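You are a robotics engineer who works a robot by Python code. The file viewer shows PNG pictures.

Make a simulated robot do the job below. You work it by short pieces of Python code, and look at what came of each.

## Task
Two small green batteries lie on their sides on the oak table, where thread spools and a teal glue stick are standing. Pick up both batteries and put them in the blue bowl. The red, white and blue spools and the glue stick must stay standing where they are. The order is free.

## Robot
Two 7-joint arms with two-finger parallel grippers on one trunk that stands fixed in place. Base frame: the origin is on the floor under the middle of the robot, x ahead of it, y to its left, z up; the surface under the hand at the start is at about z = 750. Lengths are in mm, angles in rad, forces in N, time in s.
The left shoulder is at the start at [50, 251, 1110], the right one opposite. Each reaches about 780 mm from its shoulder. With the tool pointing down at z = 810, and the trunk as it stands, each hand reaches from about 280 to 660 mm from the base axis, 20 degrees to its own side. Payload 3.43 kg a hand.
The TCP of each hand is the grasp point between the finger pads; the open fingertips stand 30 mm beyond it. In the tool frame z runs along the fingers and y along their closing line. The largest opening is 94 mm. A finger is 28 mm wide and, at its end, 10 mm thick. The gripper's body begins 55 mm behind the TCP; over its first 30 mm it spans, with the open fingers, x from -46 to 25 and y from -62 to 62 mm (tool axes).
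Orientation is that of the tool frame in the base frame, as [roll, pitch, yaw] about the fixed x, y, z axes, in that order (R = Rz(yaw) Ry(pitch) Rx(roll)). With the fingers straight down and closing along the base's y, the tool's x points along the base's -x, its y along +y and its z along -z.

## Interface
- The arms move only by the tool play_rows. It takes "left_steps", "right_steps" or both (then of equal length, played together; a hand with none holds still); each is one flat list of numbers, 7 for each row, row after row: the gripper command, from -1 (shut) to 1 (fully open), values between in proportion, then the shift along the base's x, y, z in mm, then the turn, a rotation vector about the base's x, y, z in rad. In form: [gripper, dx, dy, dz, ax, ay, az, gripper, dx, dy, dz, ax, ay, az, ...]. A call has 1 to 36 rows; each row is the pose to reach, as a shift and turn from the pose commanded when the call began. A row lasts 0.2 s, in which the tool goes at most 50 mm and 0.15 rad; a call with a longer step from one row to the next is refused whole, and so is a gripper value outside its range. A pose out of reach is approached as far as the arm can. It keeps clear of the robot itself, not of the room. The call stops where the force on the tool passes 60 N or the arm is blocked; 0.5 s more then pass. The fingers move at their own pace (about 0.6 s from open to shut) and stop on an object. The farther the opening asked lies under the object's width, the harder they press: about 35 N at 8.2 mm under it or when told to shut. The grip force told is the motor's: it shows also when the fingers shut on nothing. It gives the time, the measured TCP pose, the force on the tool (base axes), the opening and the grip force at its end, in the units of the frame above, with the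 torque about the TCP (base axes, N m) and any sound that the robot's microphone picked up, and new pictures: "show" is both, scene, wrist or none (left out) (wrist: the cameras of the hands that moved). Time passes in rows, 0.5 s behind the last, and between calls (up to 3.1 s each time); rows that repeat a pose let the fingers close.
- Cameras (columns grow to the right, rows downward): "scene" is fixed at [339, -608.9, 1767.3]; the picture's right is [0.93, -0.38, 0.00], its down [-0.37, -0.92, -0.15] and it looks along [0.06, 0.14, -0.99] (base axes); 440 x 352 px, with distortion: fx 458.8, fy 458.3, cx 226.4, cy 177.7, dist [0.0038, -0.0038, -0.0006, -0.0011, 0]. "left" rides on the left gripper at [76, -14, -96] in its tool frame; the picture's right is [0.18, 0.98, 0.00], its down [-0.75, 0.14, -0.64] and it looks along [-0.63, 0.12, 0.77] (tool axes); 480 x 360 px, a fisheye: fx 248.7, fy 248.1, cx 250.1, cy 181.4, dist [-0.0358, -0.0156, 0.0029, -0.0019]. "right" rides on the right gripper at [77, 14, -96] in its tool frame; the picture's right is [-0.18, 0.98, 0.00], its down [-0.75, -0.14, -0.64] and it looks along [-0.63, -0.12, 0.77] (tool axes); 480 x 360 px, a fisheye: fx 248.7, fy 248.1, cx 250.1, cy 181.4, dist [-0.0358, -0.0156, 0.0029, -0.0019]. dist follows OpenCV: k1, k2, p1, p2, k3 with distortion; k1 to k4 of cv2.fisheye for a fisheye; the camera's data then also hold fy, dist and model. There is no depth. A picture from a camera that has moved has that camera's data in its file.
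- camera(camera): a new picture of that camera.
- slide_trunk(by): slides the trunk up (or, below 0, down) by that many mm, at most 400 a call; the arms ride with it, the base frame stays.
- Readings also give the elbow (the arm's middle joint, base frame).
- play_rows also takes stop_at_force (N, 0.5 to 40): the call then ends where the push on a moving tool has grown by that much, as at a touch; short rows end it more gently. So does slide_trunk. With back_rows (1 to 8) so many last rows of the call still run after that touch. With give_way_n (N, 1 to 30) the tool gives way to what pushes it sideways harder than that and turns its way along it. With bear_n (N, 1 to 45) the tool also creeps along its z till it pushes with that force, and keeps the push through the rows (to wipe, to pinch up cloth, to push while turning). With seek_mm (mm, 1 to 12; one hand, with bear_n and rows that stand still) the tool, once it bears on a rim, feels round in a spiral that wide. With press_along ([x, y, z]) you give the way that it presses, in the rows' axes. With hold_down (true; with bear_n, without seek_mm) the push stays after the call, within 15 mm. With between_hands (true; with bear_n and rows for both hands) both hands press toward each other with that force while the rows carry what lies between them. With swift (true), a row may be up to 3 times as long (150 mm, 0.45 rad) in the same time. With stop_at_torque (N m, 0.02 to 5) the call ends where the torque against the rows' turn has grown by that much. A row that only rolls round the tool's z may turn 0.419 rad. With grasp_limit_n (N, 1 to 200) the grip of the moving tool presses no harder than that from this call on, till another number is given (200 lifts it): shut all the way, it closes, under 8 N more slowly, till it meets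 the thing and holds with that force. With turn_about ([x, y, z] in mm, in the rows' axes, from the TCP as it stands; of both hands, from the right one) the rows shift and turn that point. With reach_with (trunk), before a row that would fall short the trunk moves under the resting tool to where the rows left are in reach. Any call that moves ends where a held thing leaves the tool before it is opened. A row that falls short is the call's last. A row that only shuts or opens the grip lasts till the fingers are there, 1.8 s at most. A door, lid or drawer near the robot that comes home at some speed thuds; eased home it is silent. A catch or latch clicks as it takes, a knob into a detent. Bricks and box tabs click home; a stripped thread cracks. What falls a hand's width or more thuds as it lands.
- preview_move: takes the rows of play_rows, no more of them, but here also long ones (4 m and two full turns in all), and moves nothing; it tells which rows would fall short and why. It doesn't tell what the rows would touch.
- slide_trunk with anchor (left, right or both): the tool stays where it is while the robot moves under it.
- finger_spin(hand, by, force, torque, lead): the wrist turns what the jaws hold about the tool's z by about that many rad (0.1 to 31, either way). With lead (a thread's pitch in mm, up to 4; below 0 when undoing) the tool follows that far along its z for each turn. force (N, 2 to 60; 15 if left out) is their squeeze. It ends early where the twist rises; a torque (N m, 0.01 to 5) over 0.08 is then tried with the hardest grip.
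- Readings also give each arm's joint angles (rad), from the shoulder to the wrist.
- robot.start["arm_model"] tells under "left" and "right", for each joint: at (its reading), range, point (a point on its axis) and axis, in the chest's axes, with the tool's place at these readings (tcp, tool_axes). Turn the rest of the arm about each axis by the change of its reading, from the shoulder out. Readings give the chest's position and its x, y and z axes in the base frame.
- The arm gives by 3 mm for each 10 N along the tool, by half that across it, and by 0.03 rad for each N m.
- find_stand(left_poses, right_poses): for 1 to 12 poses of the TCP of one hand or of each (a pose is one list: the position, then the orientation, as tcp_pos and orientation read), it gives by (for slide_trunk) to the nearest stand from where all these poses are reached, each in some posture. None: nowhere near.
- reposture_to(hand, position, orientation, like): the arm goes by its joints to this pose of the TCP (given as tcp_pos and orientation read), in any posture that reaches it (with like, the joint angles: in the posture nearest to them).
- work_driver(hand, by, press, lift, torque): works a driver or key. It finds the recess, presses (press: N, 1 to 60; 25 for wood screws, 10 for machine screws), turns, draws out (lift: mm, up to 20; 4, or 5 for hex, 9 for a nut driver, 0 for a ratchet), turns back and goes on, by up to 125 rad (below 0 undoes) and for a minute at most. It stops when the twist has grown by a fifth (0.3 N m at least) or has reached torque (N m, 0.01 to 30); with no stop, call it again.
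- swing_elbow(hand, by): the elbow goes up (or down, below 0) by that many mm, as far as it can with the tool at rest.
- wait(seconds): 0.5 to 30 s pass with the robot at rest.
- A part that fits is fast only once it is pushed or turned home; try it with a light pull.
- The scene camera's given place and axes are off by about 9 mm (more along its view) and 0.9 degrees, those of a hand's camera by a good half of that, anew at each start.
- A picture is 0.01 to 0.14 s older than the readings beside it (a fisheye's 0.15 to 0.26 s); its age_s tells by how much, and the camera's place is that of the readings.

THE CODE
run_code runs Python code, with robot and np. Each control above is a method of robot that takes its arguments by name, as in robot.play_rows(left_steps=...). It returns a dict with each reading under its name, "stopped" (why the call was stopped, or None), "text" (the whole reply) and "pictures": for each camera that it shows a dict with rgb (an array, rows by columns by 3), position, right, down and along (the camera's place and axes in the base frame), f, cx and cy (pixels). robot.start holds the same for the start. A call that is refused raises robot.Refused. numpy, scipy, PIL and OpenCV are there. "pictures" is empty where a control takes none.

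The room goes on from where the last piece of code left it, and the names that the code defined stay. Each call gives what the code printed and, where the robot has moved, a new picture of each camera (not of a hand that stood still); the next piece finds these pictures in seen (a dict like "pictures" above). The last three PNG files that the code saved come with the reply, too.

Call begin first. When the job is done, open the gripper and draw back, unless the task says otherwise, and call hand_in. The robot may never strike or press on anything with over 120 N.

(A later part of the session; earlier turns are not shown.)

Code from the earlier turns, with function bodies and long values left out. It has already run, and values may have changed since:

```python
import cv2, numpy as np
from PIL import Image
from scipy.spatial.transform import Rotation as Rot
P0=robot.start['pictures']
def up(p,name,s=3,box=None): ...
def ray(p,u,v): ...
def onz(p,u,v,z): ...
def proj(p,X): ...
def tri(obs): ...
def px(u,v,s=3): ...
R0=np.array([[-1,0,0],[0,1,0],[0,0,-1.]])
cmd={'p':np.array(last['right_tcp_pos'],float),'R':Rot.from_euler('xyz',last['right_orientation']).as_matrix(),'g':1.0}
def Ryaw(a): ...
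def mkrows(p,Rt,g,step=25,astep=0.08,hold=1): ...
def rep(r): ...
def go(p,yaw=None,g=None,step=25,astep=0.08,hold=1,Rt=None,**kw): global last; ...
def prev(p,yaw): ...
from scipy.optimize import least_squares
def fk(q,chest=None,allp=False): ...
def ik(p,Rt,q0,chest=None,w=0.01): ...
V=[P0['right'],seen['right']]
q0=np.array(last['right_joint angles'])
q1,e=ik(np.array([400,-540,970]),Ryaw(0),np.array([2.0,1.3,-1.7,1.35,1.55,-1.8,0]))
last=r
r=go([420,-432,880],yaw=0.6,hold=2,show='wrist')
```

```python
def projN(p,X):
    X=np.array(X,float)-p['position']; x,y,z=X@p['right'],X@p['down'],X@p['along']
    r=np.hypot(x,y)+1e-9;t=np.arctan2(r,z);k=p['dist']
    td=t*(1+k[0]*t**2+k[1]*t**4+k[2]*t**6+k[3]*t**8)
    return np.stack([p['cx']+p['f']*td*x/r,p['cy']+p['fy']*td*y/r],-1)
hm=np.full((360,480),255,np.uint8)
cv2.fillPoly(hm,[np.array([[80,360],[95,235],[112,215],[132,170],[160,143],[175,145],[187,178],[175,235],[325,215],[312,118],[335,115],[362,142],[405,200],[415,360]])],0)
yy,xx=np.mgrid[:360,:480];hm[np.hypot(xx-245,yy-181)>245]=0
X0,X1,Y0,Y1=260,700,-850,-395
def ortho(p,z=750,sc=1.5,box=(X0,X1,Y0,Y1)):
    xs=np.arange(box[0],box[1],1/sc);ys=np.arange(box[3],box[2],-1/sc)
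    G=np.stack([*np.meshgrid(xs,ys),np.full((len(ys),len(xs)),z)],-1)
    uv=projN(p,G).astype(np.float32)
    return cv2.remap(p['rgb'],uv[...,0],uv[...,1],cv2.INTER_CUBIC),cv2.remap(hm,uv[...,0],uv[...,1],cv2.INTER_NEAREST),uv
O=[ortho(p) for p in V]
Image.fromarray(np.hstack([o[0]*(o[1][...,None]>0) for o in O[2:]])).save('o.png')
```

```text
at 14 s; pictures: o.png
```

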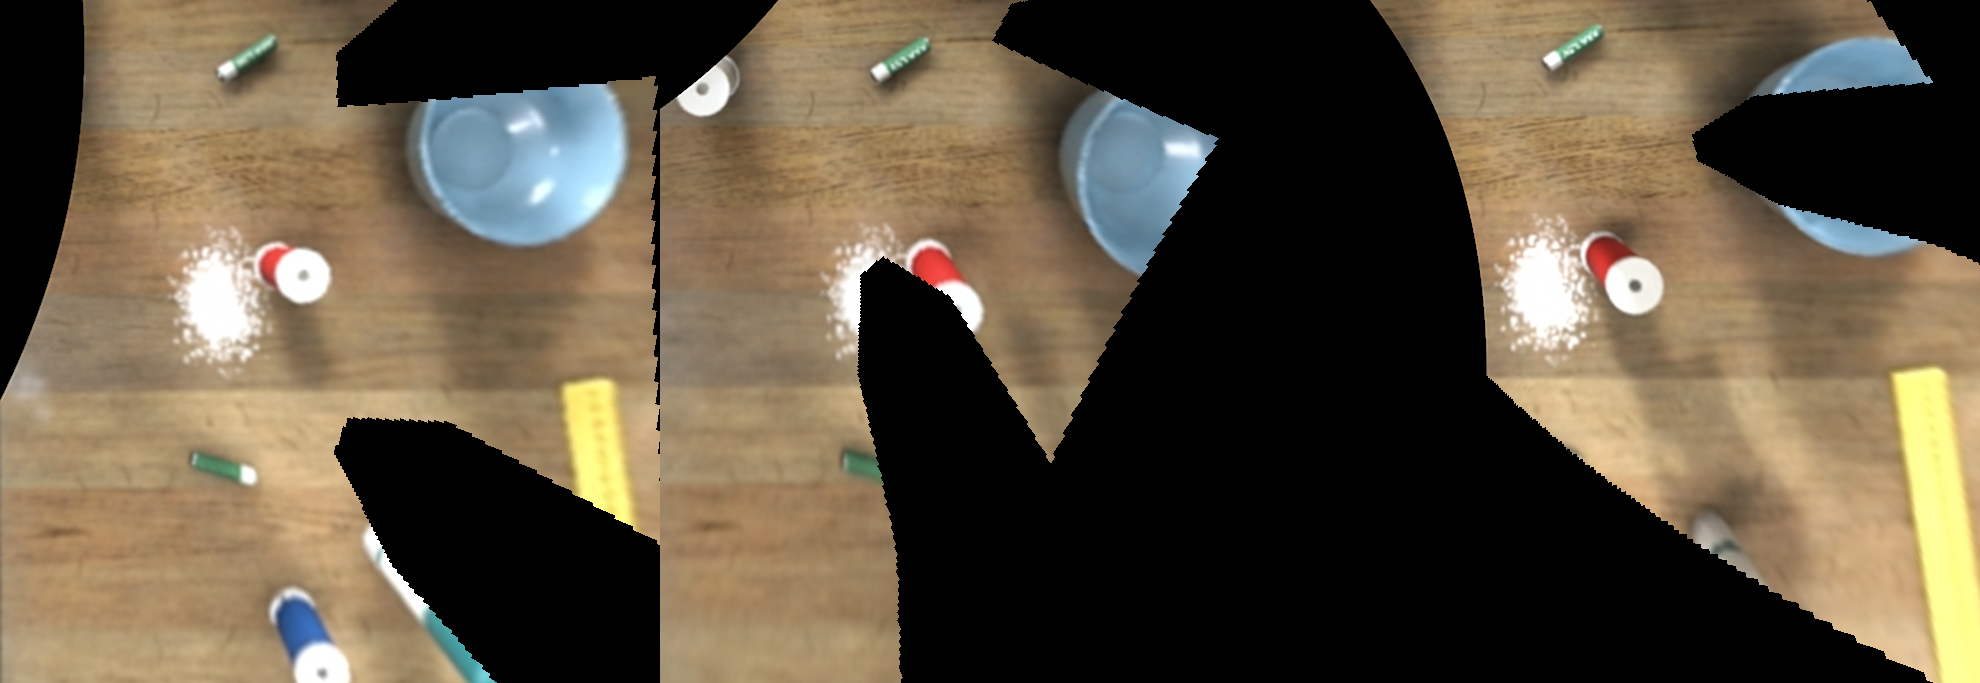

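```python
r=go([420,-450,900],yaw=1.7,hold=3,show='wrist',astep=0.1);V.append(r['pictures']['right'])
r=go([420,-470,920],yaw=-1.0,hold=3,show='wrist',astep=0.1);V.append(r['pictures']['right'])
O=[ortho(p) for p in V]
def hp(o):
    g=cv2.cvtColor(o[0],cv2.COLOR_RGB2GRAY).astype(np.float32)
    return cv2.GaussianBlur(g,(0,0),1.2)-cv2.GaussianBlur(g,(0,0),8)
def w2o(x,y): return (x-X0)*1.5,(Y1-y)*1.5
obs=[]
H=[hp(o) for o in O]
def valid(o):
    m=(o[1]>0).astype(np.uint8)
    hsv=cv2.cvtColor(o[0],cv2.COLOR_RGB2HSV)
    bad=((hsv[...,0]>35)&(hsv[...,0]<179)&(hsv[...,1]>50))|(hsv[...,1]>170)
    m[cv2.dilate(bad.astype(np.uint8),np.ones((13,13)))>0]=0
    return m
Mv=[valid(o) for o in O]
w=22;sr=20
for i in range(len(V)):
  for j in range(i+1,len(V)):
    for cy in range(w+sr,H[0].shape[0]-w-sr,24):
      for cx in range(w+sr,H[0].shape[1]-w-sr,24):
        if Mv[i][cy-w:cy+w+1,cx-w:cx+w+1].min()==0 or Mv[j][cy-w-8:cy+w+9,cx-w-8:cx+w+9].min()==0: continue
        c=cv2.matchTemplate(H[j][cy-w-sr:cy+w+sr+1,cx-w-sr:cx+w+sr+1],H[i][cy-w:cy+w+1,cx-w:cx+w+1],cv2.TM_CCOEFF_NORMED)
        _,mx,_,(a,b)=cv2.minMaxLoc(c)
        if mx<0.75 or not(3<a<2*sr-3 and 3<b<2*sr-3): continue
        if min(mx-c[b,a+3],mx-c[b,a-3],mx-c[b+3,a],mx-c[b-3,a])<0.04: continue
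        da=.5*(c[b,a-1]-c[b,a+1])/(c[b,a-1]-2*mx+c[b,a+1]);db=.5*(c[b-1,a]-c[b+1,a])/(c[b-1,a]-2*mx+c[b+1,a])
        Pi=[X0+cx/1.5,Y1-cy/1.5,750];Pj=[X0+(cx+a+da-sr)/1.5,Y1-(cy+b+db-sr)/1.5,750]
        obs.append((i,j,*projN(V[i],Pi),*projN(V[j],Pj)))
print(len(obs))
from collections import Counter;print(Counter((o[0],o[1]) for o in obs))
def Rc(p): return np.array([p['right'],p['down'],p['along']]).T
dirs=[(o[0],o[1],Rc(V[o[0]]).T@ray(V[o[0]],o[2],o[3])[1],Rc(V[o[1]]).T@ray(V[o[1]],o[4],o[5])[1]) for o in obs]
I=np.array([d[0] for d in dirs]);J=np.array([d[1] for d in dirs]);DI=np.array([d[2] for d in dirs]);DJ=np.array([d[3] for d in dirs])
RC=np.array([Rc(p) for p in V]);PC=np.array([p['position'] for p in V])
def res(x):
    dR=Rot.from_rotvec(x[3:6]).as_matrix()
    def hit(k,D):
        o=PC[k]+RC[k]@x[:3];d=np.einsum('nij,nj->ni',RC[k],D@dR.T);return o+d*((x[6]-o[:,2])/d[:,2])[:,None]
    return np.r_[(hit(I,DI)-hit(J,DJ))[:,:2].ravel(),x[:3]/4,x[3:6]/0.008]
s=least_squares(res,np.r_[np.zeros(6),750],loss='soft_l1',x_scale=[1,1,1,.003,.003,.003,1]);cal=s.x
print(cal[:3],np.degrees(cal[3:6]),cal[6],np.median(np.abs(res(cal))),np.median(np.abs(res(np.r_[np.zeros(6),750]))))
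```

```text
{'stopped': None, 'time': 16.4, 'right_tcp_pos': [420.6, -450.0, 899.6], 'right_orientation': [3.14, 0.003, -1.437], 'right_wrist_force': [-0.1, 0.7, -0.3], 'right_finger_gap': 93.6, 'right_gripper_force': 0.0, 'right_joint angles': [1.508, 1.304, -1.347, 1.669, 1.574, -1.735, -1.339], 'right_elbow': [146.7, -531.1, 1044.2]}
{'stopped': None, 'time': 22.5, 'right_tcp_pos': [419.0, -469.5, 920.3], 'right_orientation': [3.14, 0.004, 2.14], 'right_wrist_force': [0.3, -0.4, 0.0], 'right_finger_gap': 93.6, 'right_gripper_force': 0.0, 'right_joint angles': [1.443, 1.314, -1.232, 1.623, 1.545, -1.787, 1.302], 'right_elbow': [144.2, -534.6, 1046.4]}
1822
Counter({(0, 1): 217, (0, 2): 193, (1, 2): 180, (1, 3): 170, (0, 3): 160, (2, 3): 150, (0, 6): 103, (3, 6): 98, (1, 6): 93, (2, 4): 92, (2, 6): 84, (0, 4): 72, (1, 4): 60, (4, 6): 58, (3, 4): 48, (4, 5): 44})
[   2.44  257.94 -319.11] [0.18 0.15 1.35] 1150.2616602206094 0.800393622775033 2.2254945727474365
at 23 s; pictures: scene, right
```

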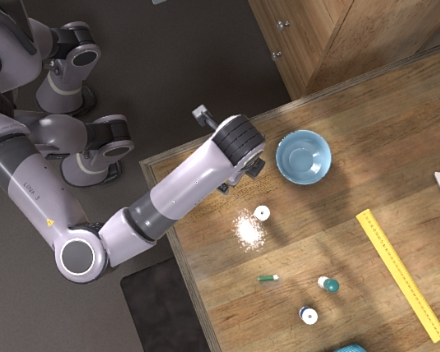

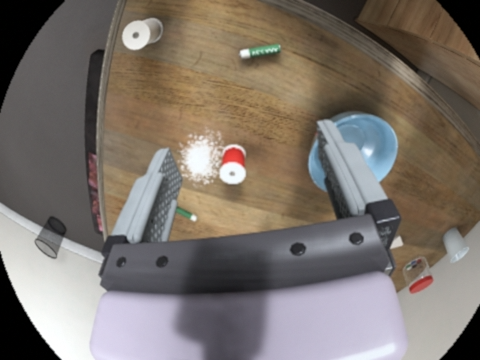

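```python
Rtc=R0.T@Rc(P0['right'])  # cam->tool
def res2(x):
    y=np.r_[Rtc.T@np.array([x[0],x[1],0]),x[2:5],x[5]]
    return res(y)[:-6]
s=least_squares(res2,np.r_[np.zeros(5),750],loss='soft_l1',x_scale=[1,1,.003,.003,.003,1]);x=s.x
cal=np.r_[Rtc.T@np.array([x[0],x[1],0]),x[2:5],x[5]]
print(x[:2],np.degrees(x[2:5]),x[5],np.median(np.abs(res2(x))))
def fix(p):
    q=dict(p);Rn=Rc(p)@Rot.from_rotvec(cal[3:6]).as_matrix()
    q['position']=p['position']+Rc(p)@cal[:3];q['right'],q['down'],q['along']=Rn.T;return q
Rt0=Rot.from_euler('xyz',robot.start['right_orientation']).as_matrix();T0=np.array(robot.start['right_tcp_pos'])
for nm,p in (('raw',P0['right']),('fixed',fix(P0['right']))):
    for uv in [(508,446),(549,545),(952,365),(953,455)]:
        o,d=ray(p,*px(*uv));o=Rt0.T@(o-T0);d=Rt0.T@d
        print(nm,uv,(o+d*(30-o[2])/d[2]).round(1),(o+d*(np.sign(d[1])*46.8-o[1])/d[1]).round(1))
O=[ortho(fix(p),cal[6]+5,3,(380,460,-470,-395)) for p in V[2:]]
Image.fromarray(np.hstack([o[0] for o in O])).save('o.png')
```

```text
[7.03 5.11] [0.1  0.26 0.55] 742.7656661690118 0.9955617690212648
raw (508, 446) [  8.6 -50.2  30. ] [ 12.2 -46.8  23.2]
raw (549, 545) [-18.6 -50.7  30. ] [-12.9 -46.8  22.4]
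raw (952, 365) [10.2 40.6 30. ] [-5.2 46.8 59.1]
raw (953, 455) [-10.8  40.   30. ] [-33.4  46.8  62.6]
fixed (508, 446) [ 16.2 -43.9  30. ] [ 13.  -46.8  35.9]
fixed (549, 545) [-10.9 -44.4  30. ] [-14.4 -46.8  34.8]
fixed (952, 365) [16.9 46.7 30. ] [16.7 46.8 30.4]
fixed (953, 455) [-4.1 46.  30. ] [-6.7 46.8 33.6]
at 23 s; pictures: o.png
```

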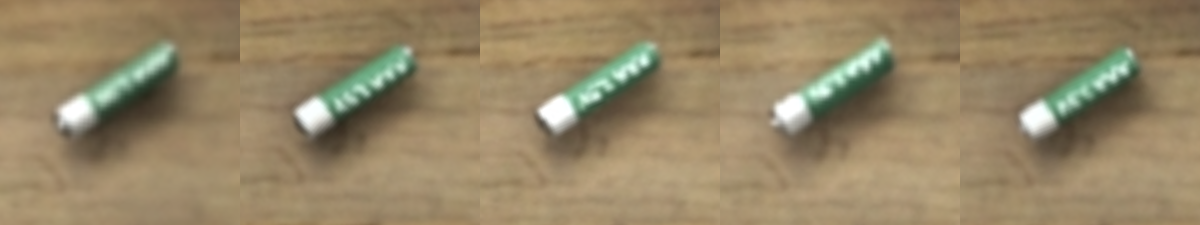

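```python
r=go([418.6,-424.6,860],yaw=0.54,g=-0.15,astep=0.1)
r=go([418.6,-424.6,805],step=12,hold=3,show='wrist');p=fix(r['pictures']['right'])
up(p,'a.png',3)
```

```text
{'stopped': None, 'time': 26.1, 'right_tcp_pos': [418.6, -425.5, 859.4], 'right_orientation': [3.138, -0.002, -2.596], 'right_wrist_force': [0.0, 0.2, 1.0], 'right_finger_gap': 40.2, 'right_gripper_force': 0.1, 'right_joint angles': [1.285, 1.283, -1.239, 1.74, 1.503, -1.639, -0.103], 'right_elbow': [150.2, -527.0, 1031.3]}
{'stopped': None, 'time': 27.8, 'right_tcp_pos': [417.5, -424.9, 804.6], 'right_orientation': [3.139, 0.002, -2.6], 'right_wrist_force': [-0.1, -0.3, -0.5], 'right_finger_gap': 40.2, 'right_gripper_force': 0.0, 'right_joint angles': [1.278, 1.279, -1.395, 1.726, 1.473, -1.478, -0.098], 'right_elbow': [151.0, -530.8, 1020.9]}
at 28 s; pictures: scene, right, a.png
```

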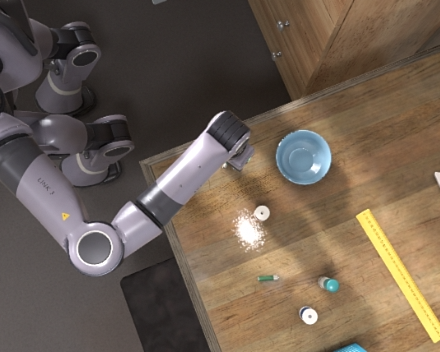

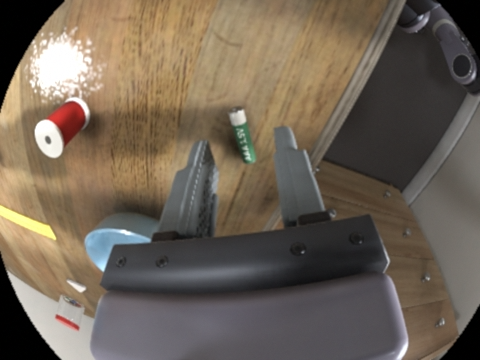

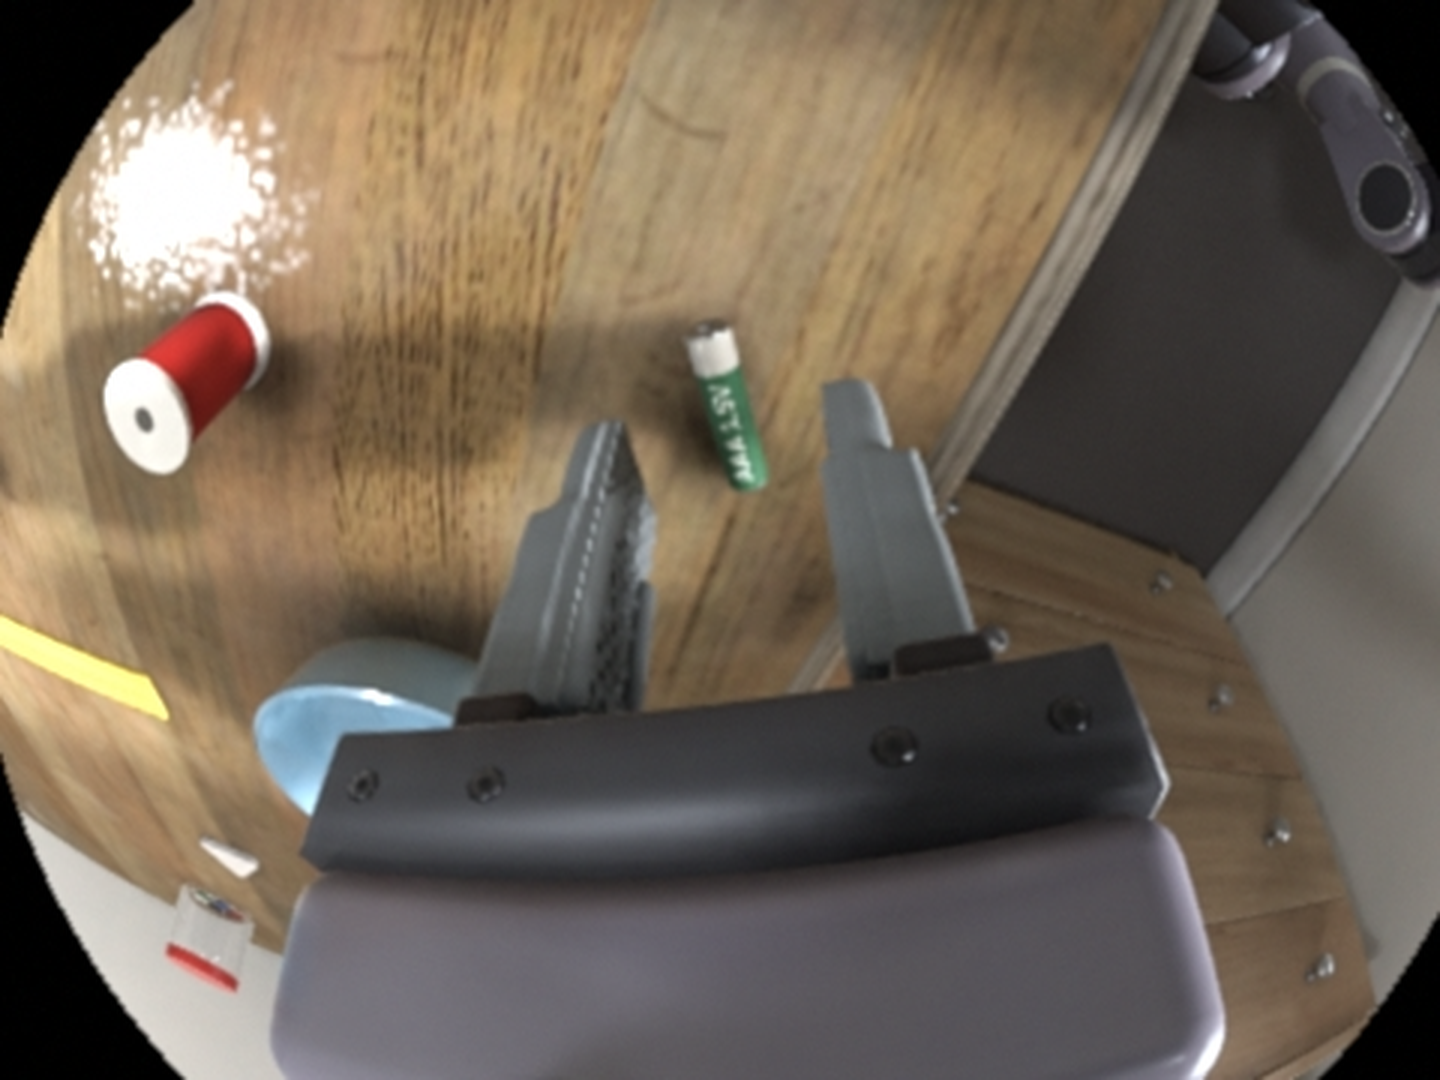

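```python
A=onz(p,*px(708,332),748);B=onz(p,*px(749,480),748);print(A,B,(A+B)/2,np.arctan2(*(B-A)[1::-1]))
r=go([418.6,-424.6,788],step=8)
r=go([418.6,-424.6,770],step=1.5,stop_at_force=4,show='wrist');print(r['text'])
```

```text
[ 401.83 -436.05  748.  ] [ 436.94 -413.44  748.  ] [ 419.39 -424.74  748.  ] 0.572263267448775
{'stopped': None, 'time': 29.1, 'right_tcp_pos': [418.0, -423.9, 787.3], 'right_orientation': [3.139, 0.002, -2.6], 'right_wrist_force': [-0.1, 0.7, -0.1], 'right_finger_gap': 40.2, 'right_gripper_force': 0.1, 'right_joint angles': [1.244, 1.269, -1.407, 1.712, 1.457, -1.436, -0.099], 'right_elbow': [154.1, -526.9, 1019.3]}
{'stopped': "stopped in row 8 (right hand): the force on the tool changed by as much as was asked; the commanded pose now lies on the row's line, as far along as the tool got", 'time': 31.2, 'right_tcp_pos': [419.5, -425.6, 780.3], 'right_orientation': [3.139, 0.002, -2.6], 'right_wrist_force': [0.1, 0.3, -0.2], 'right_finger_gap': 40.2, 'right_gripper_force': 0.0, 'right_joint angles': [1.227, 1.264, -1.41, 1.705, 1.449, -1.419, -0.101], 'right_elbow': [152.1, -526.4, 1015.2]}
time: 31.2
left_tcp_pos: [401.7, -45.4, 937.3]
left_orientation: [3.141, 0.0, -3.141]
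left_wrist_force: [0.0, -0.8, -0.6]
left_ft_torque: [0.02, -0.02, 0.03]
left_finger_gap: 94.3
left_gripper_force: 0.1
left_joint angles: [1.799, 0.019, -1.585, 1.445, -1.342, 1.59, -1.716]
left_elbow: [339.6, 235.4, 1115.9]
right_tcp_pos: [419.5, -425.6, 780.3]
right_orientation: [3.139, 0.002, -2.6]
right_wrist_force: [0.1, 0.3, -0.2]
right_ft_torque: [0.0, -0.01, 0.0]
right_finger_gap: 40.2
right_gripper_force: 0.0
right_joint angles: [1.227, 1.264, -1.41, 1.705, 1.449, -1.419, -0.101]
right_elbow: [152.1, -526.4, 1015.2]
right joints allow a turn about the tool's z of: [2.967, -2.793]
trunk travel left (down, up): [-265.0, 166.0]
chest position: [1.7, 0.3, 1048.9]
chest axes: [[1.0, 0.0, 0.0], [0.0, 1.0, 0.0], [0.0, 0.0, 1.0]]
stopped in row 8 (right hand): the force on the tool changed by as much as was asked; the commanded pose now lies on the row's line, as far along as the tool got
at 31 s; pictures: scene, right
```

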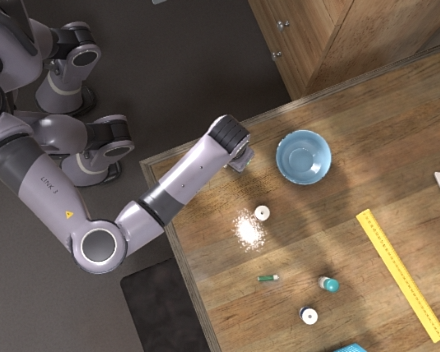

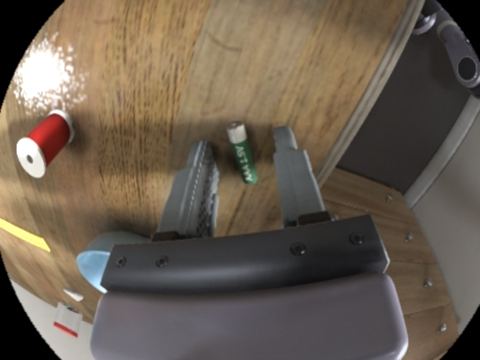

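```python
r=go(cmd['p']+[0,0,1.0])
r=go(cmd['p'],g=-0.6,hold=2)
r=go(cmd['p'],g=-1,hold=5,grasp_limit_n=18)
r=go(cmd['p']+[0,0,25],step=5,hold=2,show='wrist');up(r['pictures']['right'],'a.png',3)
```

```text
{'stopped': None, 'time': 31.7, 'right_tcp_pos': [418.2, -425.0, 781.0], 'right_orientation': [3.139, 0.002, -2.6], 'right_wrist_force': [0.1, -0.3, -0.7], 'right_finger_gap': 40.2, 'right_gripper_force': 0.0, 'right_joint angles': [1.229, 1.264, -1.408, 1.705, 1.449, -1.421, -0.101], 'right_elbow': [152.0, -529.3, 1014.8]}
{'stopped': None, 'time': 32.9, 'right_tcp_pos': [418.2, -425.0, 781.2], 'right_orientation': [3.139, 0.002, -2.6], 'right_wrist_force': [-0.5, 0.4, -0.1], 'right_finger_gap': 19.3, 'right_gripper_force': 0.0, 'right_joint angles': [1.229, 1.264, -1.408, 1.705, 1.449, -1.421, -0.101], 'right_elbow': [152.0, -529.3, 1014.8]}
{'stopped': None, 'time': 35.1, 'right_tcp_pos': [418.2, -425.0, 781.1], 'right_orientation': [3.139, 0.002, -2.6], 'right_wrist_force': [0.2, -0.6, -0.4], 'right_finger_gap': 9.1, 'right_gripper_force': 16.9, 'right_joint angles': [1.229, 1.264, -1.408, 1.705, 1.449, -1.421, -0.101], 'right_elbow': [152.0, -529.3, 1014.8]}
{'stopped': None, 'time': 36.6, 'right_tcp_pos': [417.7, -425.8, 803.9], 'right_orientation': [3.139, 0.002, -2.6], 'right_wrist_force': [0.3, 0.9, 0.2], 'right_finger_gap': 9.1, 'right_gripper_force': 17.4, 'right_joint angles': [1.264, 1.281, -1.377, 1.726, 1.471, -1.484, -0.101], 'right_elbow': [148.7, -529.0, 1022.7]}
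at 37 s; pictures: scene, right, a.png
```

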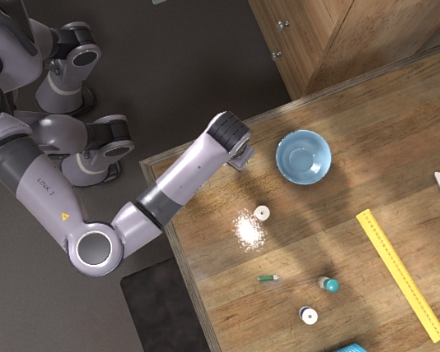

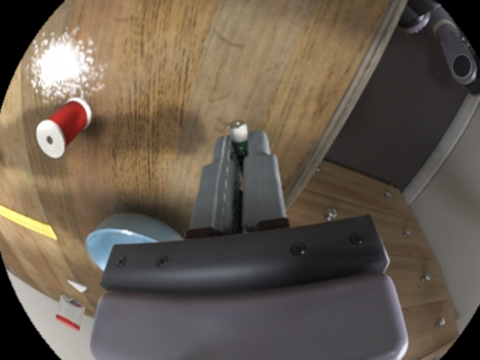

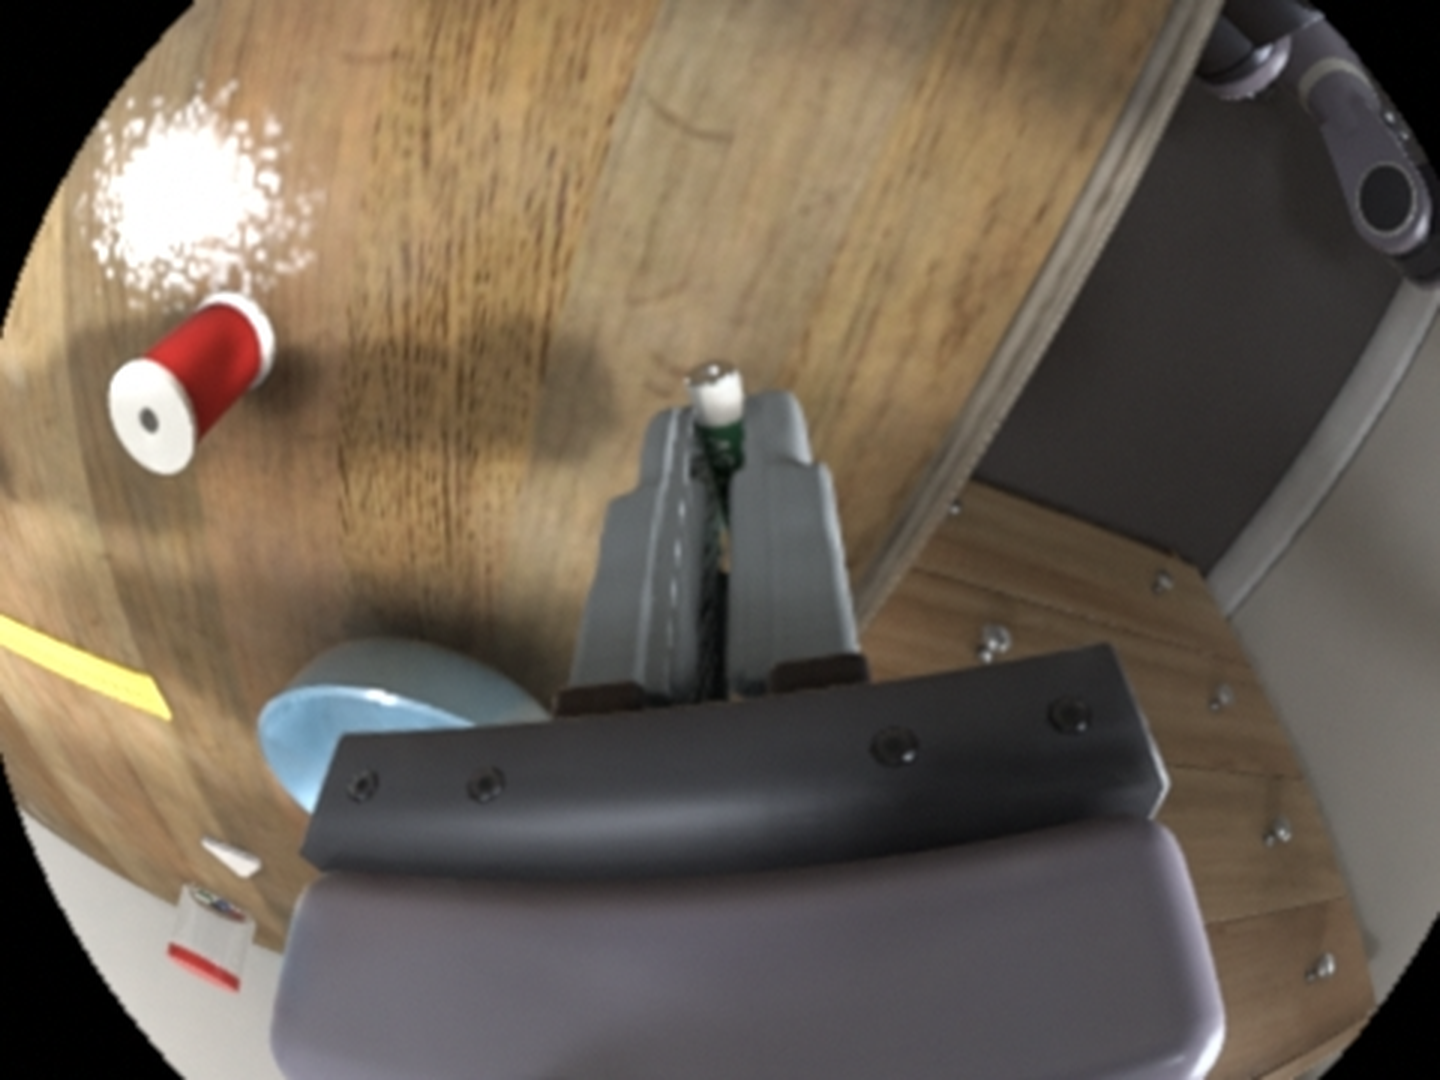

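```python
r=go([418,-425,880],step=15)
def fx(p):
    q=fix(p);q['position']=q['position']+[0,0,750-cal[6]];return q
rim=[(V[0],[(648,521),(820,521),(734,589),(680,572),(790,572)]),(V[3],[(767,640),(790,590),(850,548),(930,534),(778,680)]),(V[4],[(327,580),(360,524),(420,508),(610,640),(585,695),(352,650)])]
def f(x):
    return [np.linalg.norm(onz(fx(p),*px(*uv),x[2])[:2]-x[:2])-x[3] for p,l in rim for uv in l]
s=least_squares(f,[570,-490,800,58]);bowl=s.x;print(bowl,np.round(s.fun,1))
ims=[]
for p in (V[1],V[2],V[6]):
    im=cv2.resize(p['rgb'],None,fx=3,fy=3,interpolation=cv2.INTER_CUBIC);q=fx(p)
    for a in np.linspace(0,6.28,40):
        for rr,z in ((bowl[3],bowl[2]),(25,754)):
            u=(projN(q,[bowl[0]+rr*np.cos(a),bowl[1]+rr*np.sin(a),z])+.5)*3-.5;cv2.circle(im,tuple(int(round(t)) for t in u),2,(255,0,0),-1)
    c=(projN(q,[*bowl[:2],780])*3).astype(int);ims.append(im[c[1]-200:c[1]+200,c[0]-200:c[0]+200])
Image.fromarray(np.hstack(ims)).save('o.png')
```

```text
{'stopped': None, 'time': 38.2, 'right_tcp_pos': [417.8, -424.0, 878.7], 'right_orientation': [3.139, 0.002, -2.6], 'right_wrist_force': [0.8, 0.4, 0.3], 'right_finger_gap': 9.1, 'right_gripper_force': 16.7, 'right_joint angles': [1.381, 1.288, -1.279, 1.749, 1.539, -1.686, -0.091], 'right_elbow': [153.5, -532.2, 1035.6]}
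[ 565.22 -485.98  796.85   59.7 ] [ 0.   0.4  1.1 -0.6  0.3  0.9  1.5  1.5 -0.3 -0.4 -0.8 -1.1 -1.4 -0.5 -1.3  0.7]
at 38 s; pictures: scene, right, o.png
```

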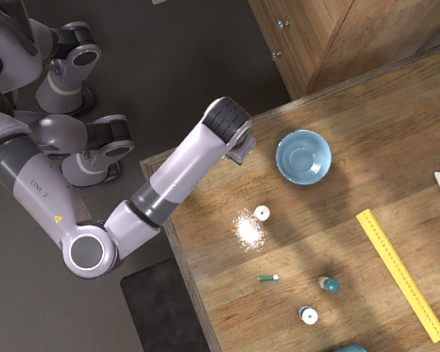

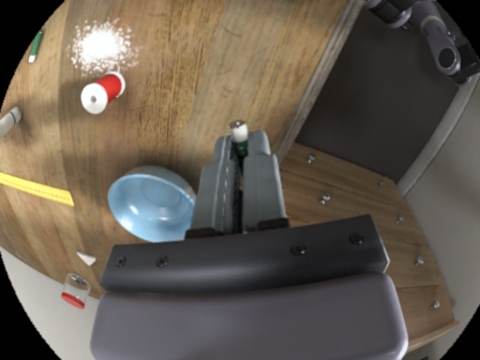

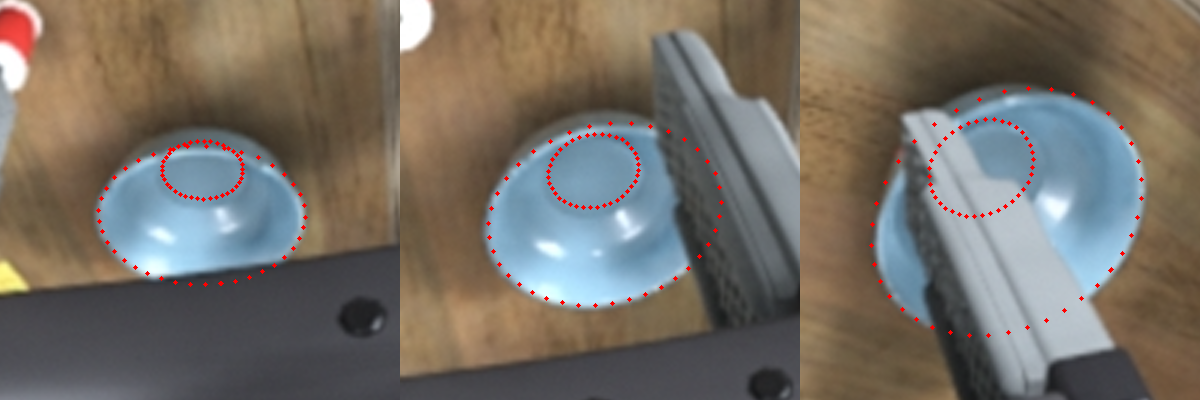

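```python
prev([565,-480,870],0)
r=go([565,-480,870],yaw=0,step=15,astep=0.06)
r=go([565,-480,812],step=10,hold=3,show='wrist');up(r['pictures']['right'],'a.png',3)
```

```text
[565, -480, 870] 0 every row is in reach
{'stopped': None, 'time': 40.9, 'right_tcp_pos': [564.5, -478.4, 871.1], 'right_orientation': [3.141, -0.003, -3.14], 'right_wrist_force': [-0.3, 0.3, -0.6], 'right_finger_gap': 9.1, 'right_gripper_force': 16.8, 'right_joint angles': [1.482, 0.759, -1.278, 0.721, 1.351, -1.677, -0.059], 'right_elbow': [276.2, -442.4, 1034.7]}
{'stopped': None, 'time': 42.8, 'right_tcp_pos': [563.9, -479.2, 810.8], 'right_orientation': [-3.14, -0.001, -3.14], 'right_wrist_force': [0.5, -1.1, 0.7], 'right_finger_gap': 9.1, 'right_gripper_force': 16.4, 'right_joint angles': [1.419, 0.749, -1.377, 0.686, 1.429, -1.545, -0.072], 'right_elbow': [280.3, -437.9, 1013.6]}
at 43 s; pictures: scene, right, a.png
```

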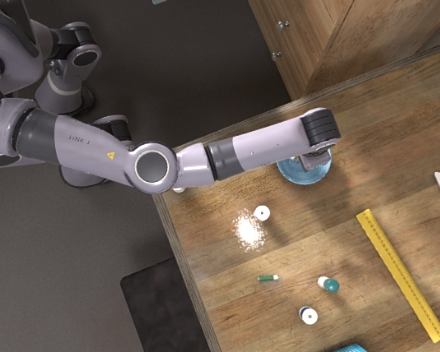

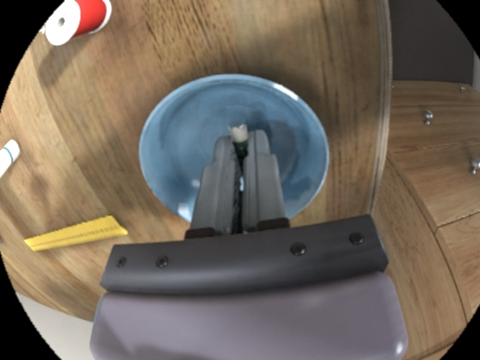

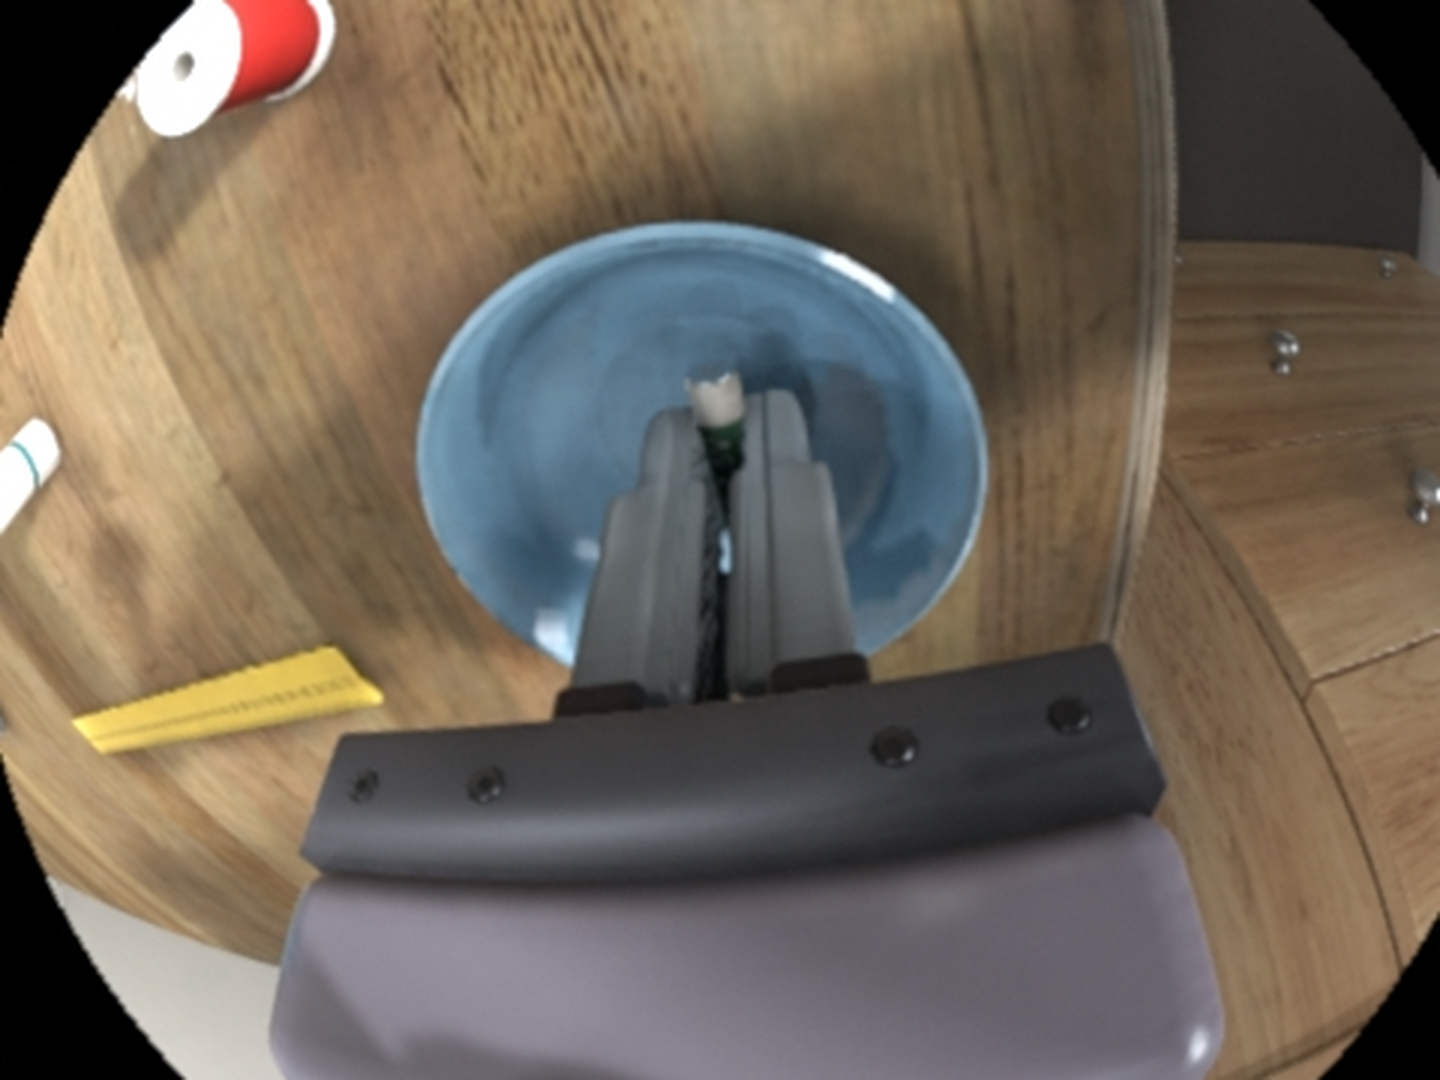

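```python
r=go([566,-480,796],step=6)
r=go([566,-480,784],step=1.2,stop_at_force=2.5)
zb=r['right_tcp_pos'][2]
r=go(cmd['p']+[0,0,2.5])
r=go(cmd['p'],g=-0.62,hold=4)
r=go(cmd['p']+[0,0,25],step=5)
r=go([555,-486,875],step=15,g=-0.15,hold=3,show='wrist');up(r['pictures']['right'],'a.png',3)
```

```text
{'stopped': None, 'time': 43.8, 'right_tcp_pos': [564.9, -478.3, 796.3], 'right_orientation': [-3.14, -0.001, -3.14], 'right_wrist_force': [0.2, -1.2, 0.2], 'right_finger_gap': 9.1, 'right_gripper_force': 16.6, 'right_joint angles': [1.389, 0.737, -1.372, 0.668, 1.426, -1.515, -0.077], 'right_elbow': [280.6, -436.9, 1005.3]}
{'stopped': "stopped in row 9 (right hand): the force on the tool changed by as much as was asked; the commanded pose now lies on the row's line, as far along as the tool got", 'time': 46.2, 'right_tcp_pos': [565.0, -478.5, 788.3], 'right_orientation': [-3.14, -0.001, -3.14], 'right_wrist_force': [0.2, -0.9, 1.0], 'right_finger_gap': 9.1, 'right_gripper_force': 17.2, 'right_joint angles': [1.374, 0.731, -1.368, 0.658, 1.424, -1.499, -0.084], 'right_elbow': [282.5, -435.1, 999.1]}
{'stopped': None, 'time': 46.7, 'right_tcp_pos': [565.4, -478.9, 789.5], 'right_orientation': [-3.14, -0.001, -3.14], 'right_wrist_force': [0.6, 0.1, -0.4], 'right_finger_gap': 9.1, 'right_gripper_force': 17.4, 'right_joint angles': [1.377, 0.733, -1.367, 0.661, 1.424, -1.504, -0.082], 'right_elbow': [280.7, -434.3, 1005.4]}
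{'stopped': None, 'time': 48.0, 'right_tcp_pos': [565.4, -478.9, 789.5], 'right_orientation': [-3.14, -0.001, -3.14], 'right_wrist_force': [0.0, -0.2, -0.6], 'right_finger_gap': 17.9, 'right_gripper_force': 0.0, 'right_joint angles': [1.377, 0.733, -1.367, 0.663, 1.424, -1.504, -0.082], 'right_elbow': [280.7, -434.3, 1005.4]}
{'stopped': None, 'time': 49.5, 'right_tcp_pos': [565.3, -478.9, 815.7], 'right_orientation': [-3.14, -0.001, -3.14], 'right_wrist_force': [0.2, 0.3, 0.3], 'right_finger_gap': 17.9, 'right_gripper_force': 0.0, 'right_joint angles': [1.421, 0.742, -1.356, 0.679, 1.412, -1.557, -0.073], 'right_elbow': [282.0, -438.3, 1010.3]}
{'stopped': None, 'time': 51.1, 'right_tcp_pos': [554.5, -485.8, 874.1], 'right_orientation': [-3.14, -0.001, -3.14], 'right_wrist_force': [0.3, 0.2, -0.3], 'right_finger_gap': 39.9, 'right_gripper_force': 0.1, 'right_joint angles': [1.51, 0.812, -1.328, 0.782, 1.398, -1.682, -0.045], 'right_elbow': [271.5, -454.0, 1034.6]}
at 51 s; pictures: scene, right, a.png
```

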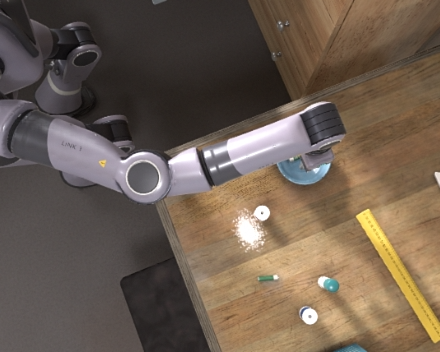

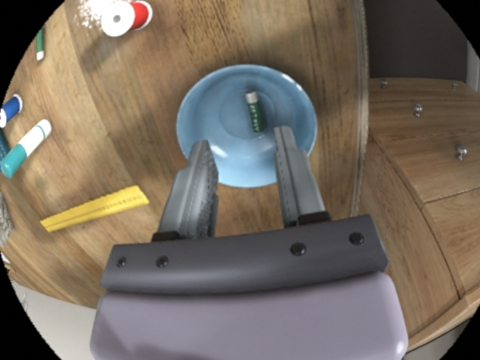

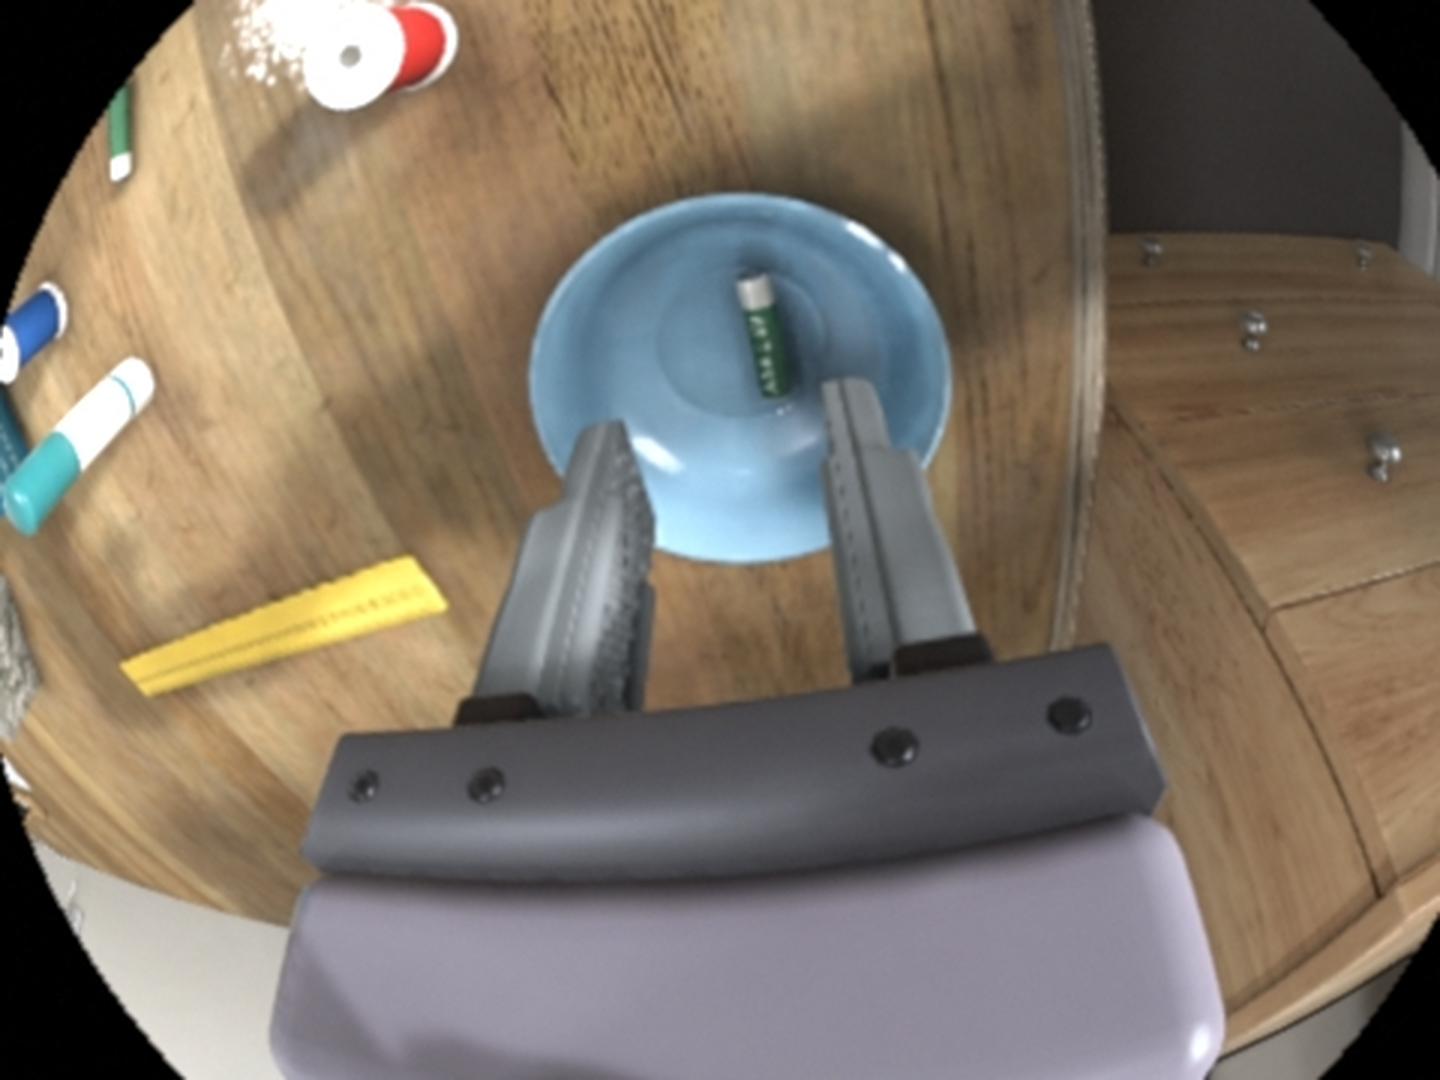

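```python
Vb=r['pictures']['right']
print('b2',onz(fx(V[2]),137,89.5,755),onz(fx(V[2]),139,115,755))
print('glue',tri([(fx(V[0]),*px(358,562)),(fx(Vb),*px(22,510)),(fx(V[2]),118.5,202)]))
print('blue',tri([(fx(V[0]),*px(303,469)),(fx(V[2]),92.5,156)]))
print('b1',onz(fx(Vb),*px(753,280),760),onz(fx(Vb),*px(777,392),760))
r=go([470,-580,895],yaw=-0.15,step=25,hold=0)
r=go([398,-700,885],yaw=-0.3,step=20,hold=3,show='wrist');p=fx(r['pictures']['right']);up(p,'a.png',3)
Image.fromarray(ortho(p,755,5,(340,460,-760,-640))[0]).save('o.png')
```

```text
b2 [ 381.3  -692.03  755.  ] [ 420.6  -704.74  755.  ]
glue (array([ 509.6, -751.6,  841.7]), [1.0, 1.0, 0.7])
blue (array([ 416.4, -732.5,  860. ]), [1.6, 1.6])
b1 [ 544.67 -478.43  760.  ] [ 584.92 -478.08  760.  ]
{'stopped': None, 'time': 52.8, 'right_tcp_pos': [470.9, -580.0, 894.1], 'right_orientation': [3.141, -0.004, 2.992], 'right_wrist_force': [-1.0, 0.5, -0.4], 'right_finger_gap': 39.9, 'right_gripper_force': 0.2, 'right_joint angles': [1.475, 1.129, -1.264, 0.972, 1.41, -1.731, -0.024], 'right_elbow': [195.6, -509.5, 1041.8]}
{'stopped': None, 'time': 55.0, 'right_tcp_pos': [398.0, -700.0, 883.4], 'right_orientation': [-3.142, 0.004, 2.841], 'right_wrist_force': [-0.2, 0.2, 0.0], 'right_finger_gap': 39.9, 'right_gripper_force': 0.1, 'right_joint angles': [1.468, 1.216, -1.225, 0.641, 1.349, -1.686, -0.295], 'right_elbow': [169.4, -522.5, 1041.6]}
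at 55 s; pictures: scene, right, a.png, o.png
```

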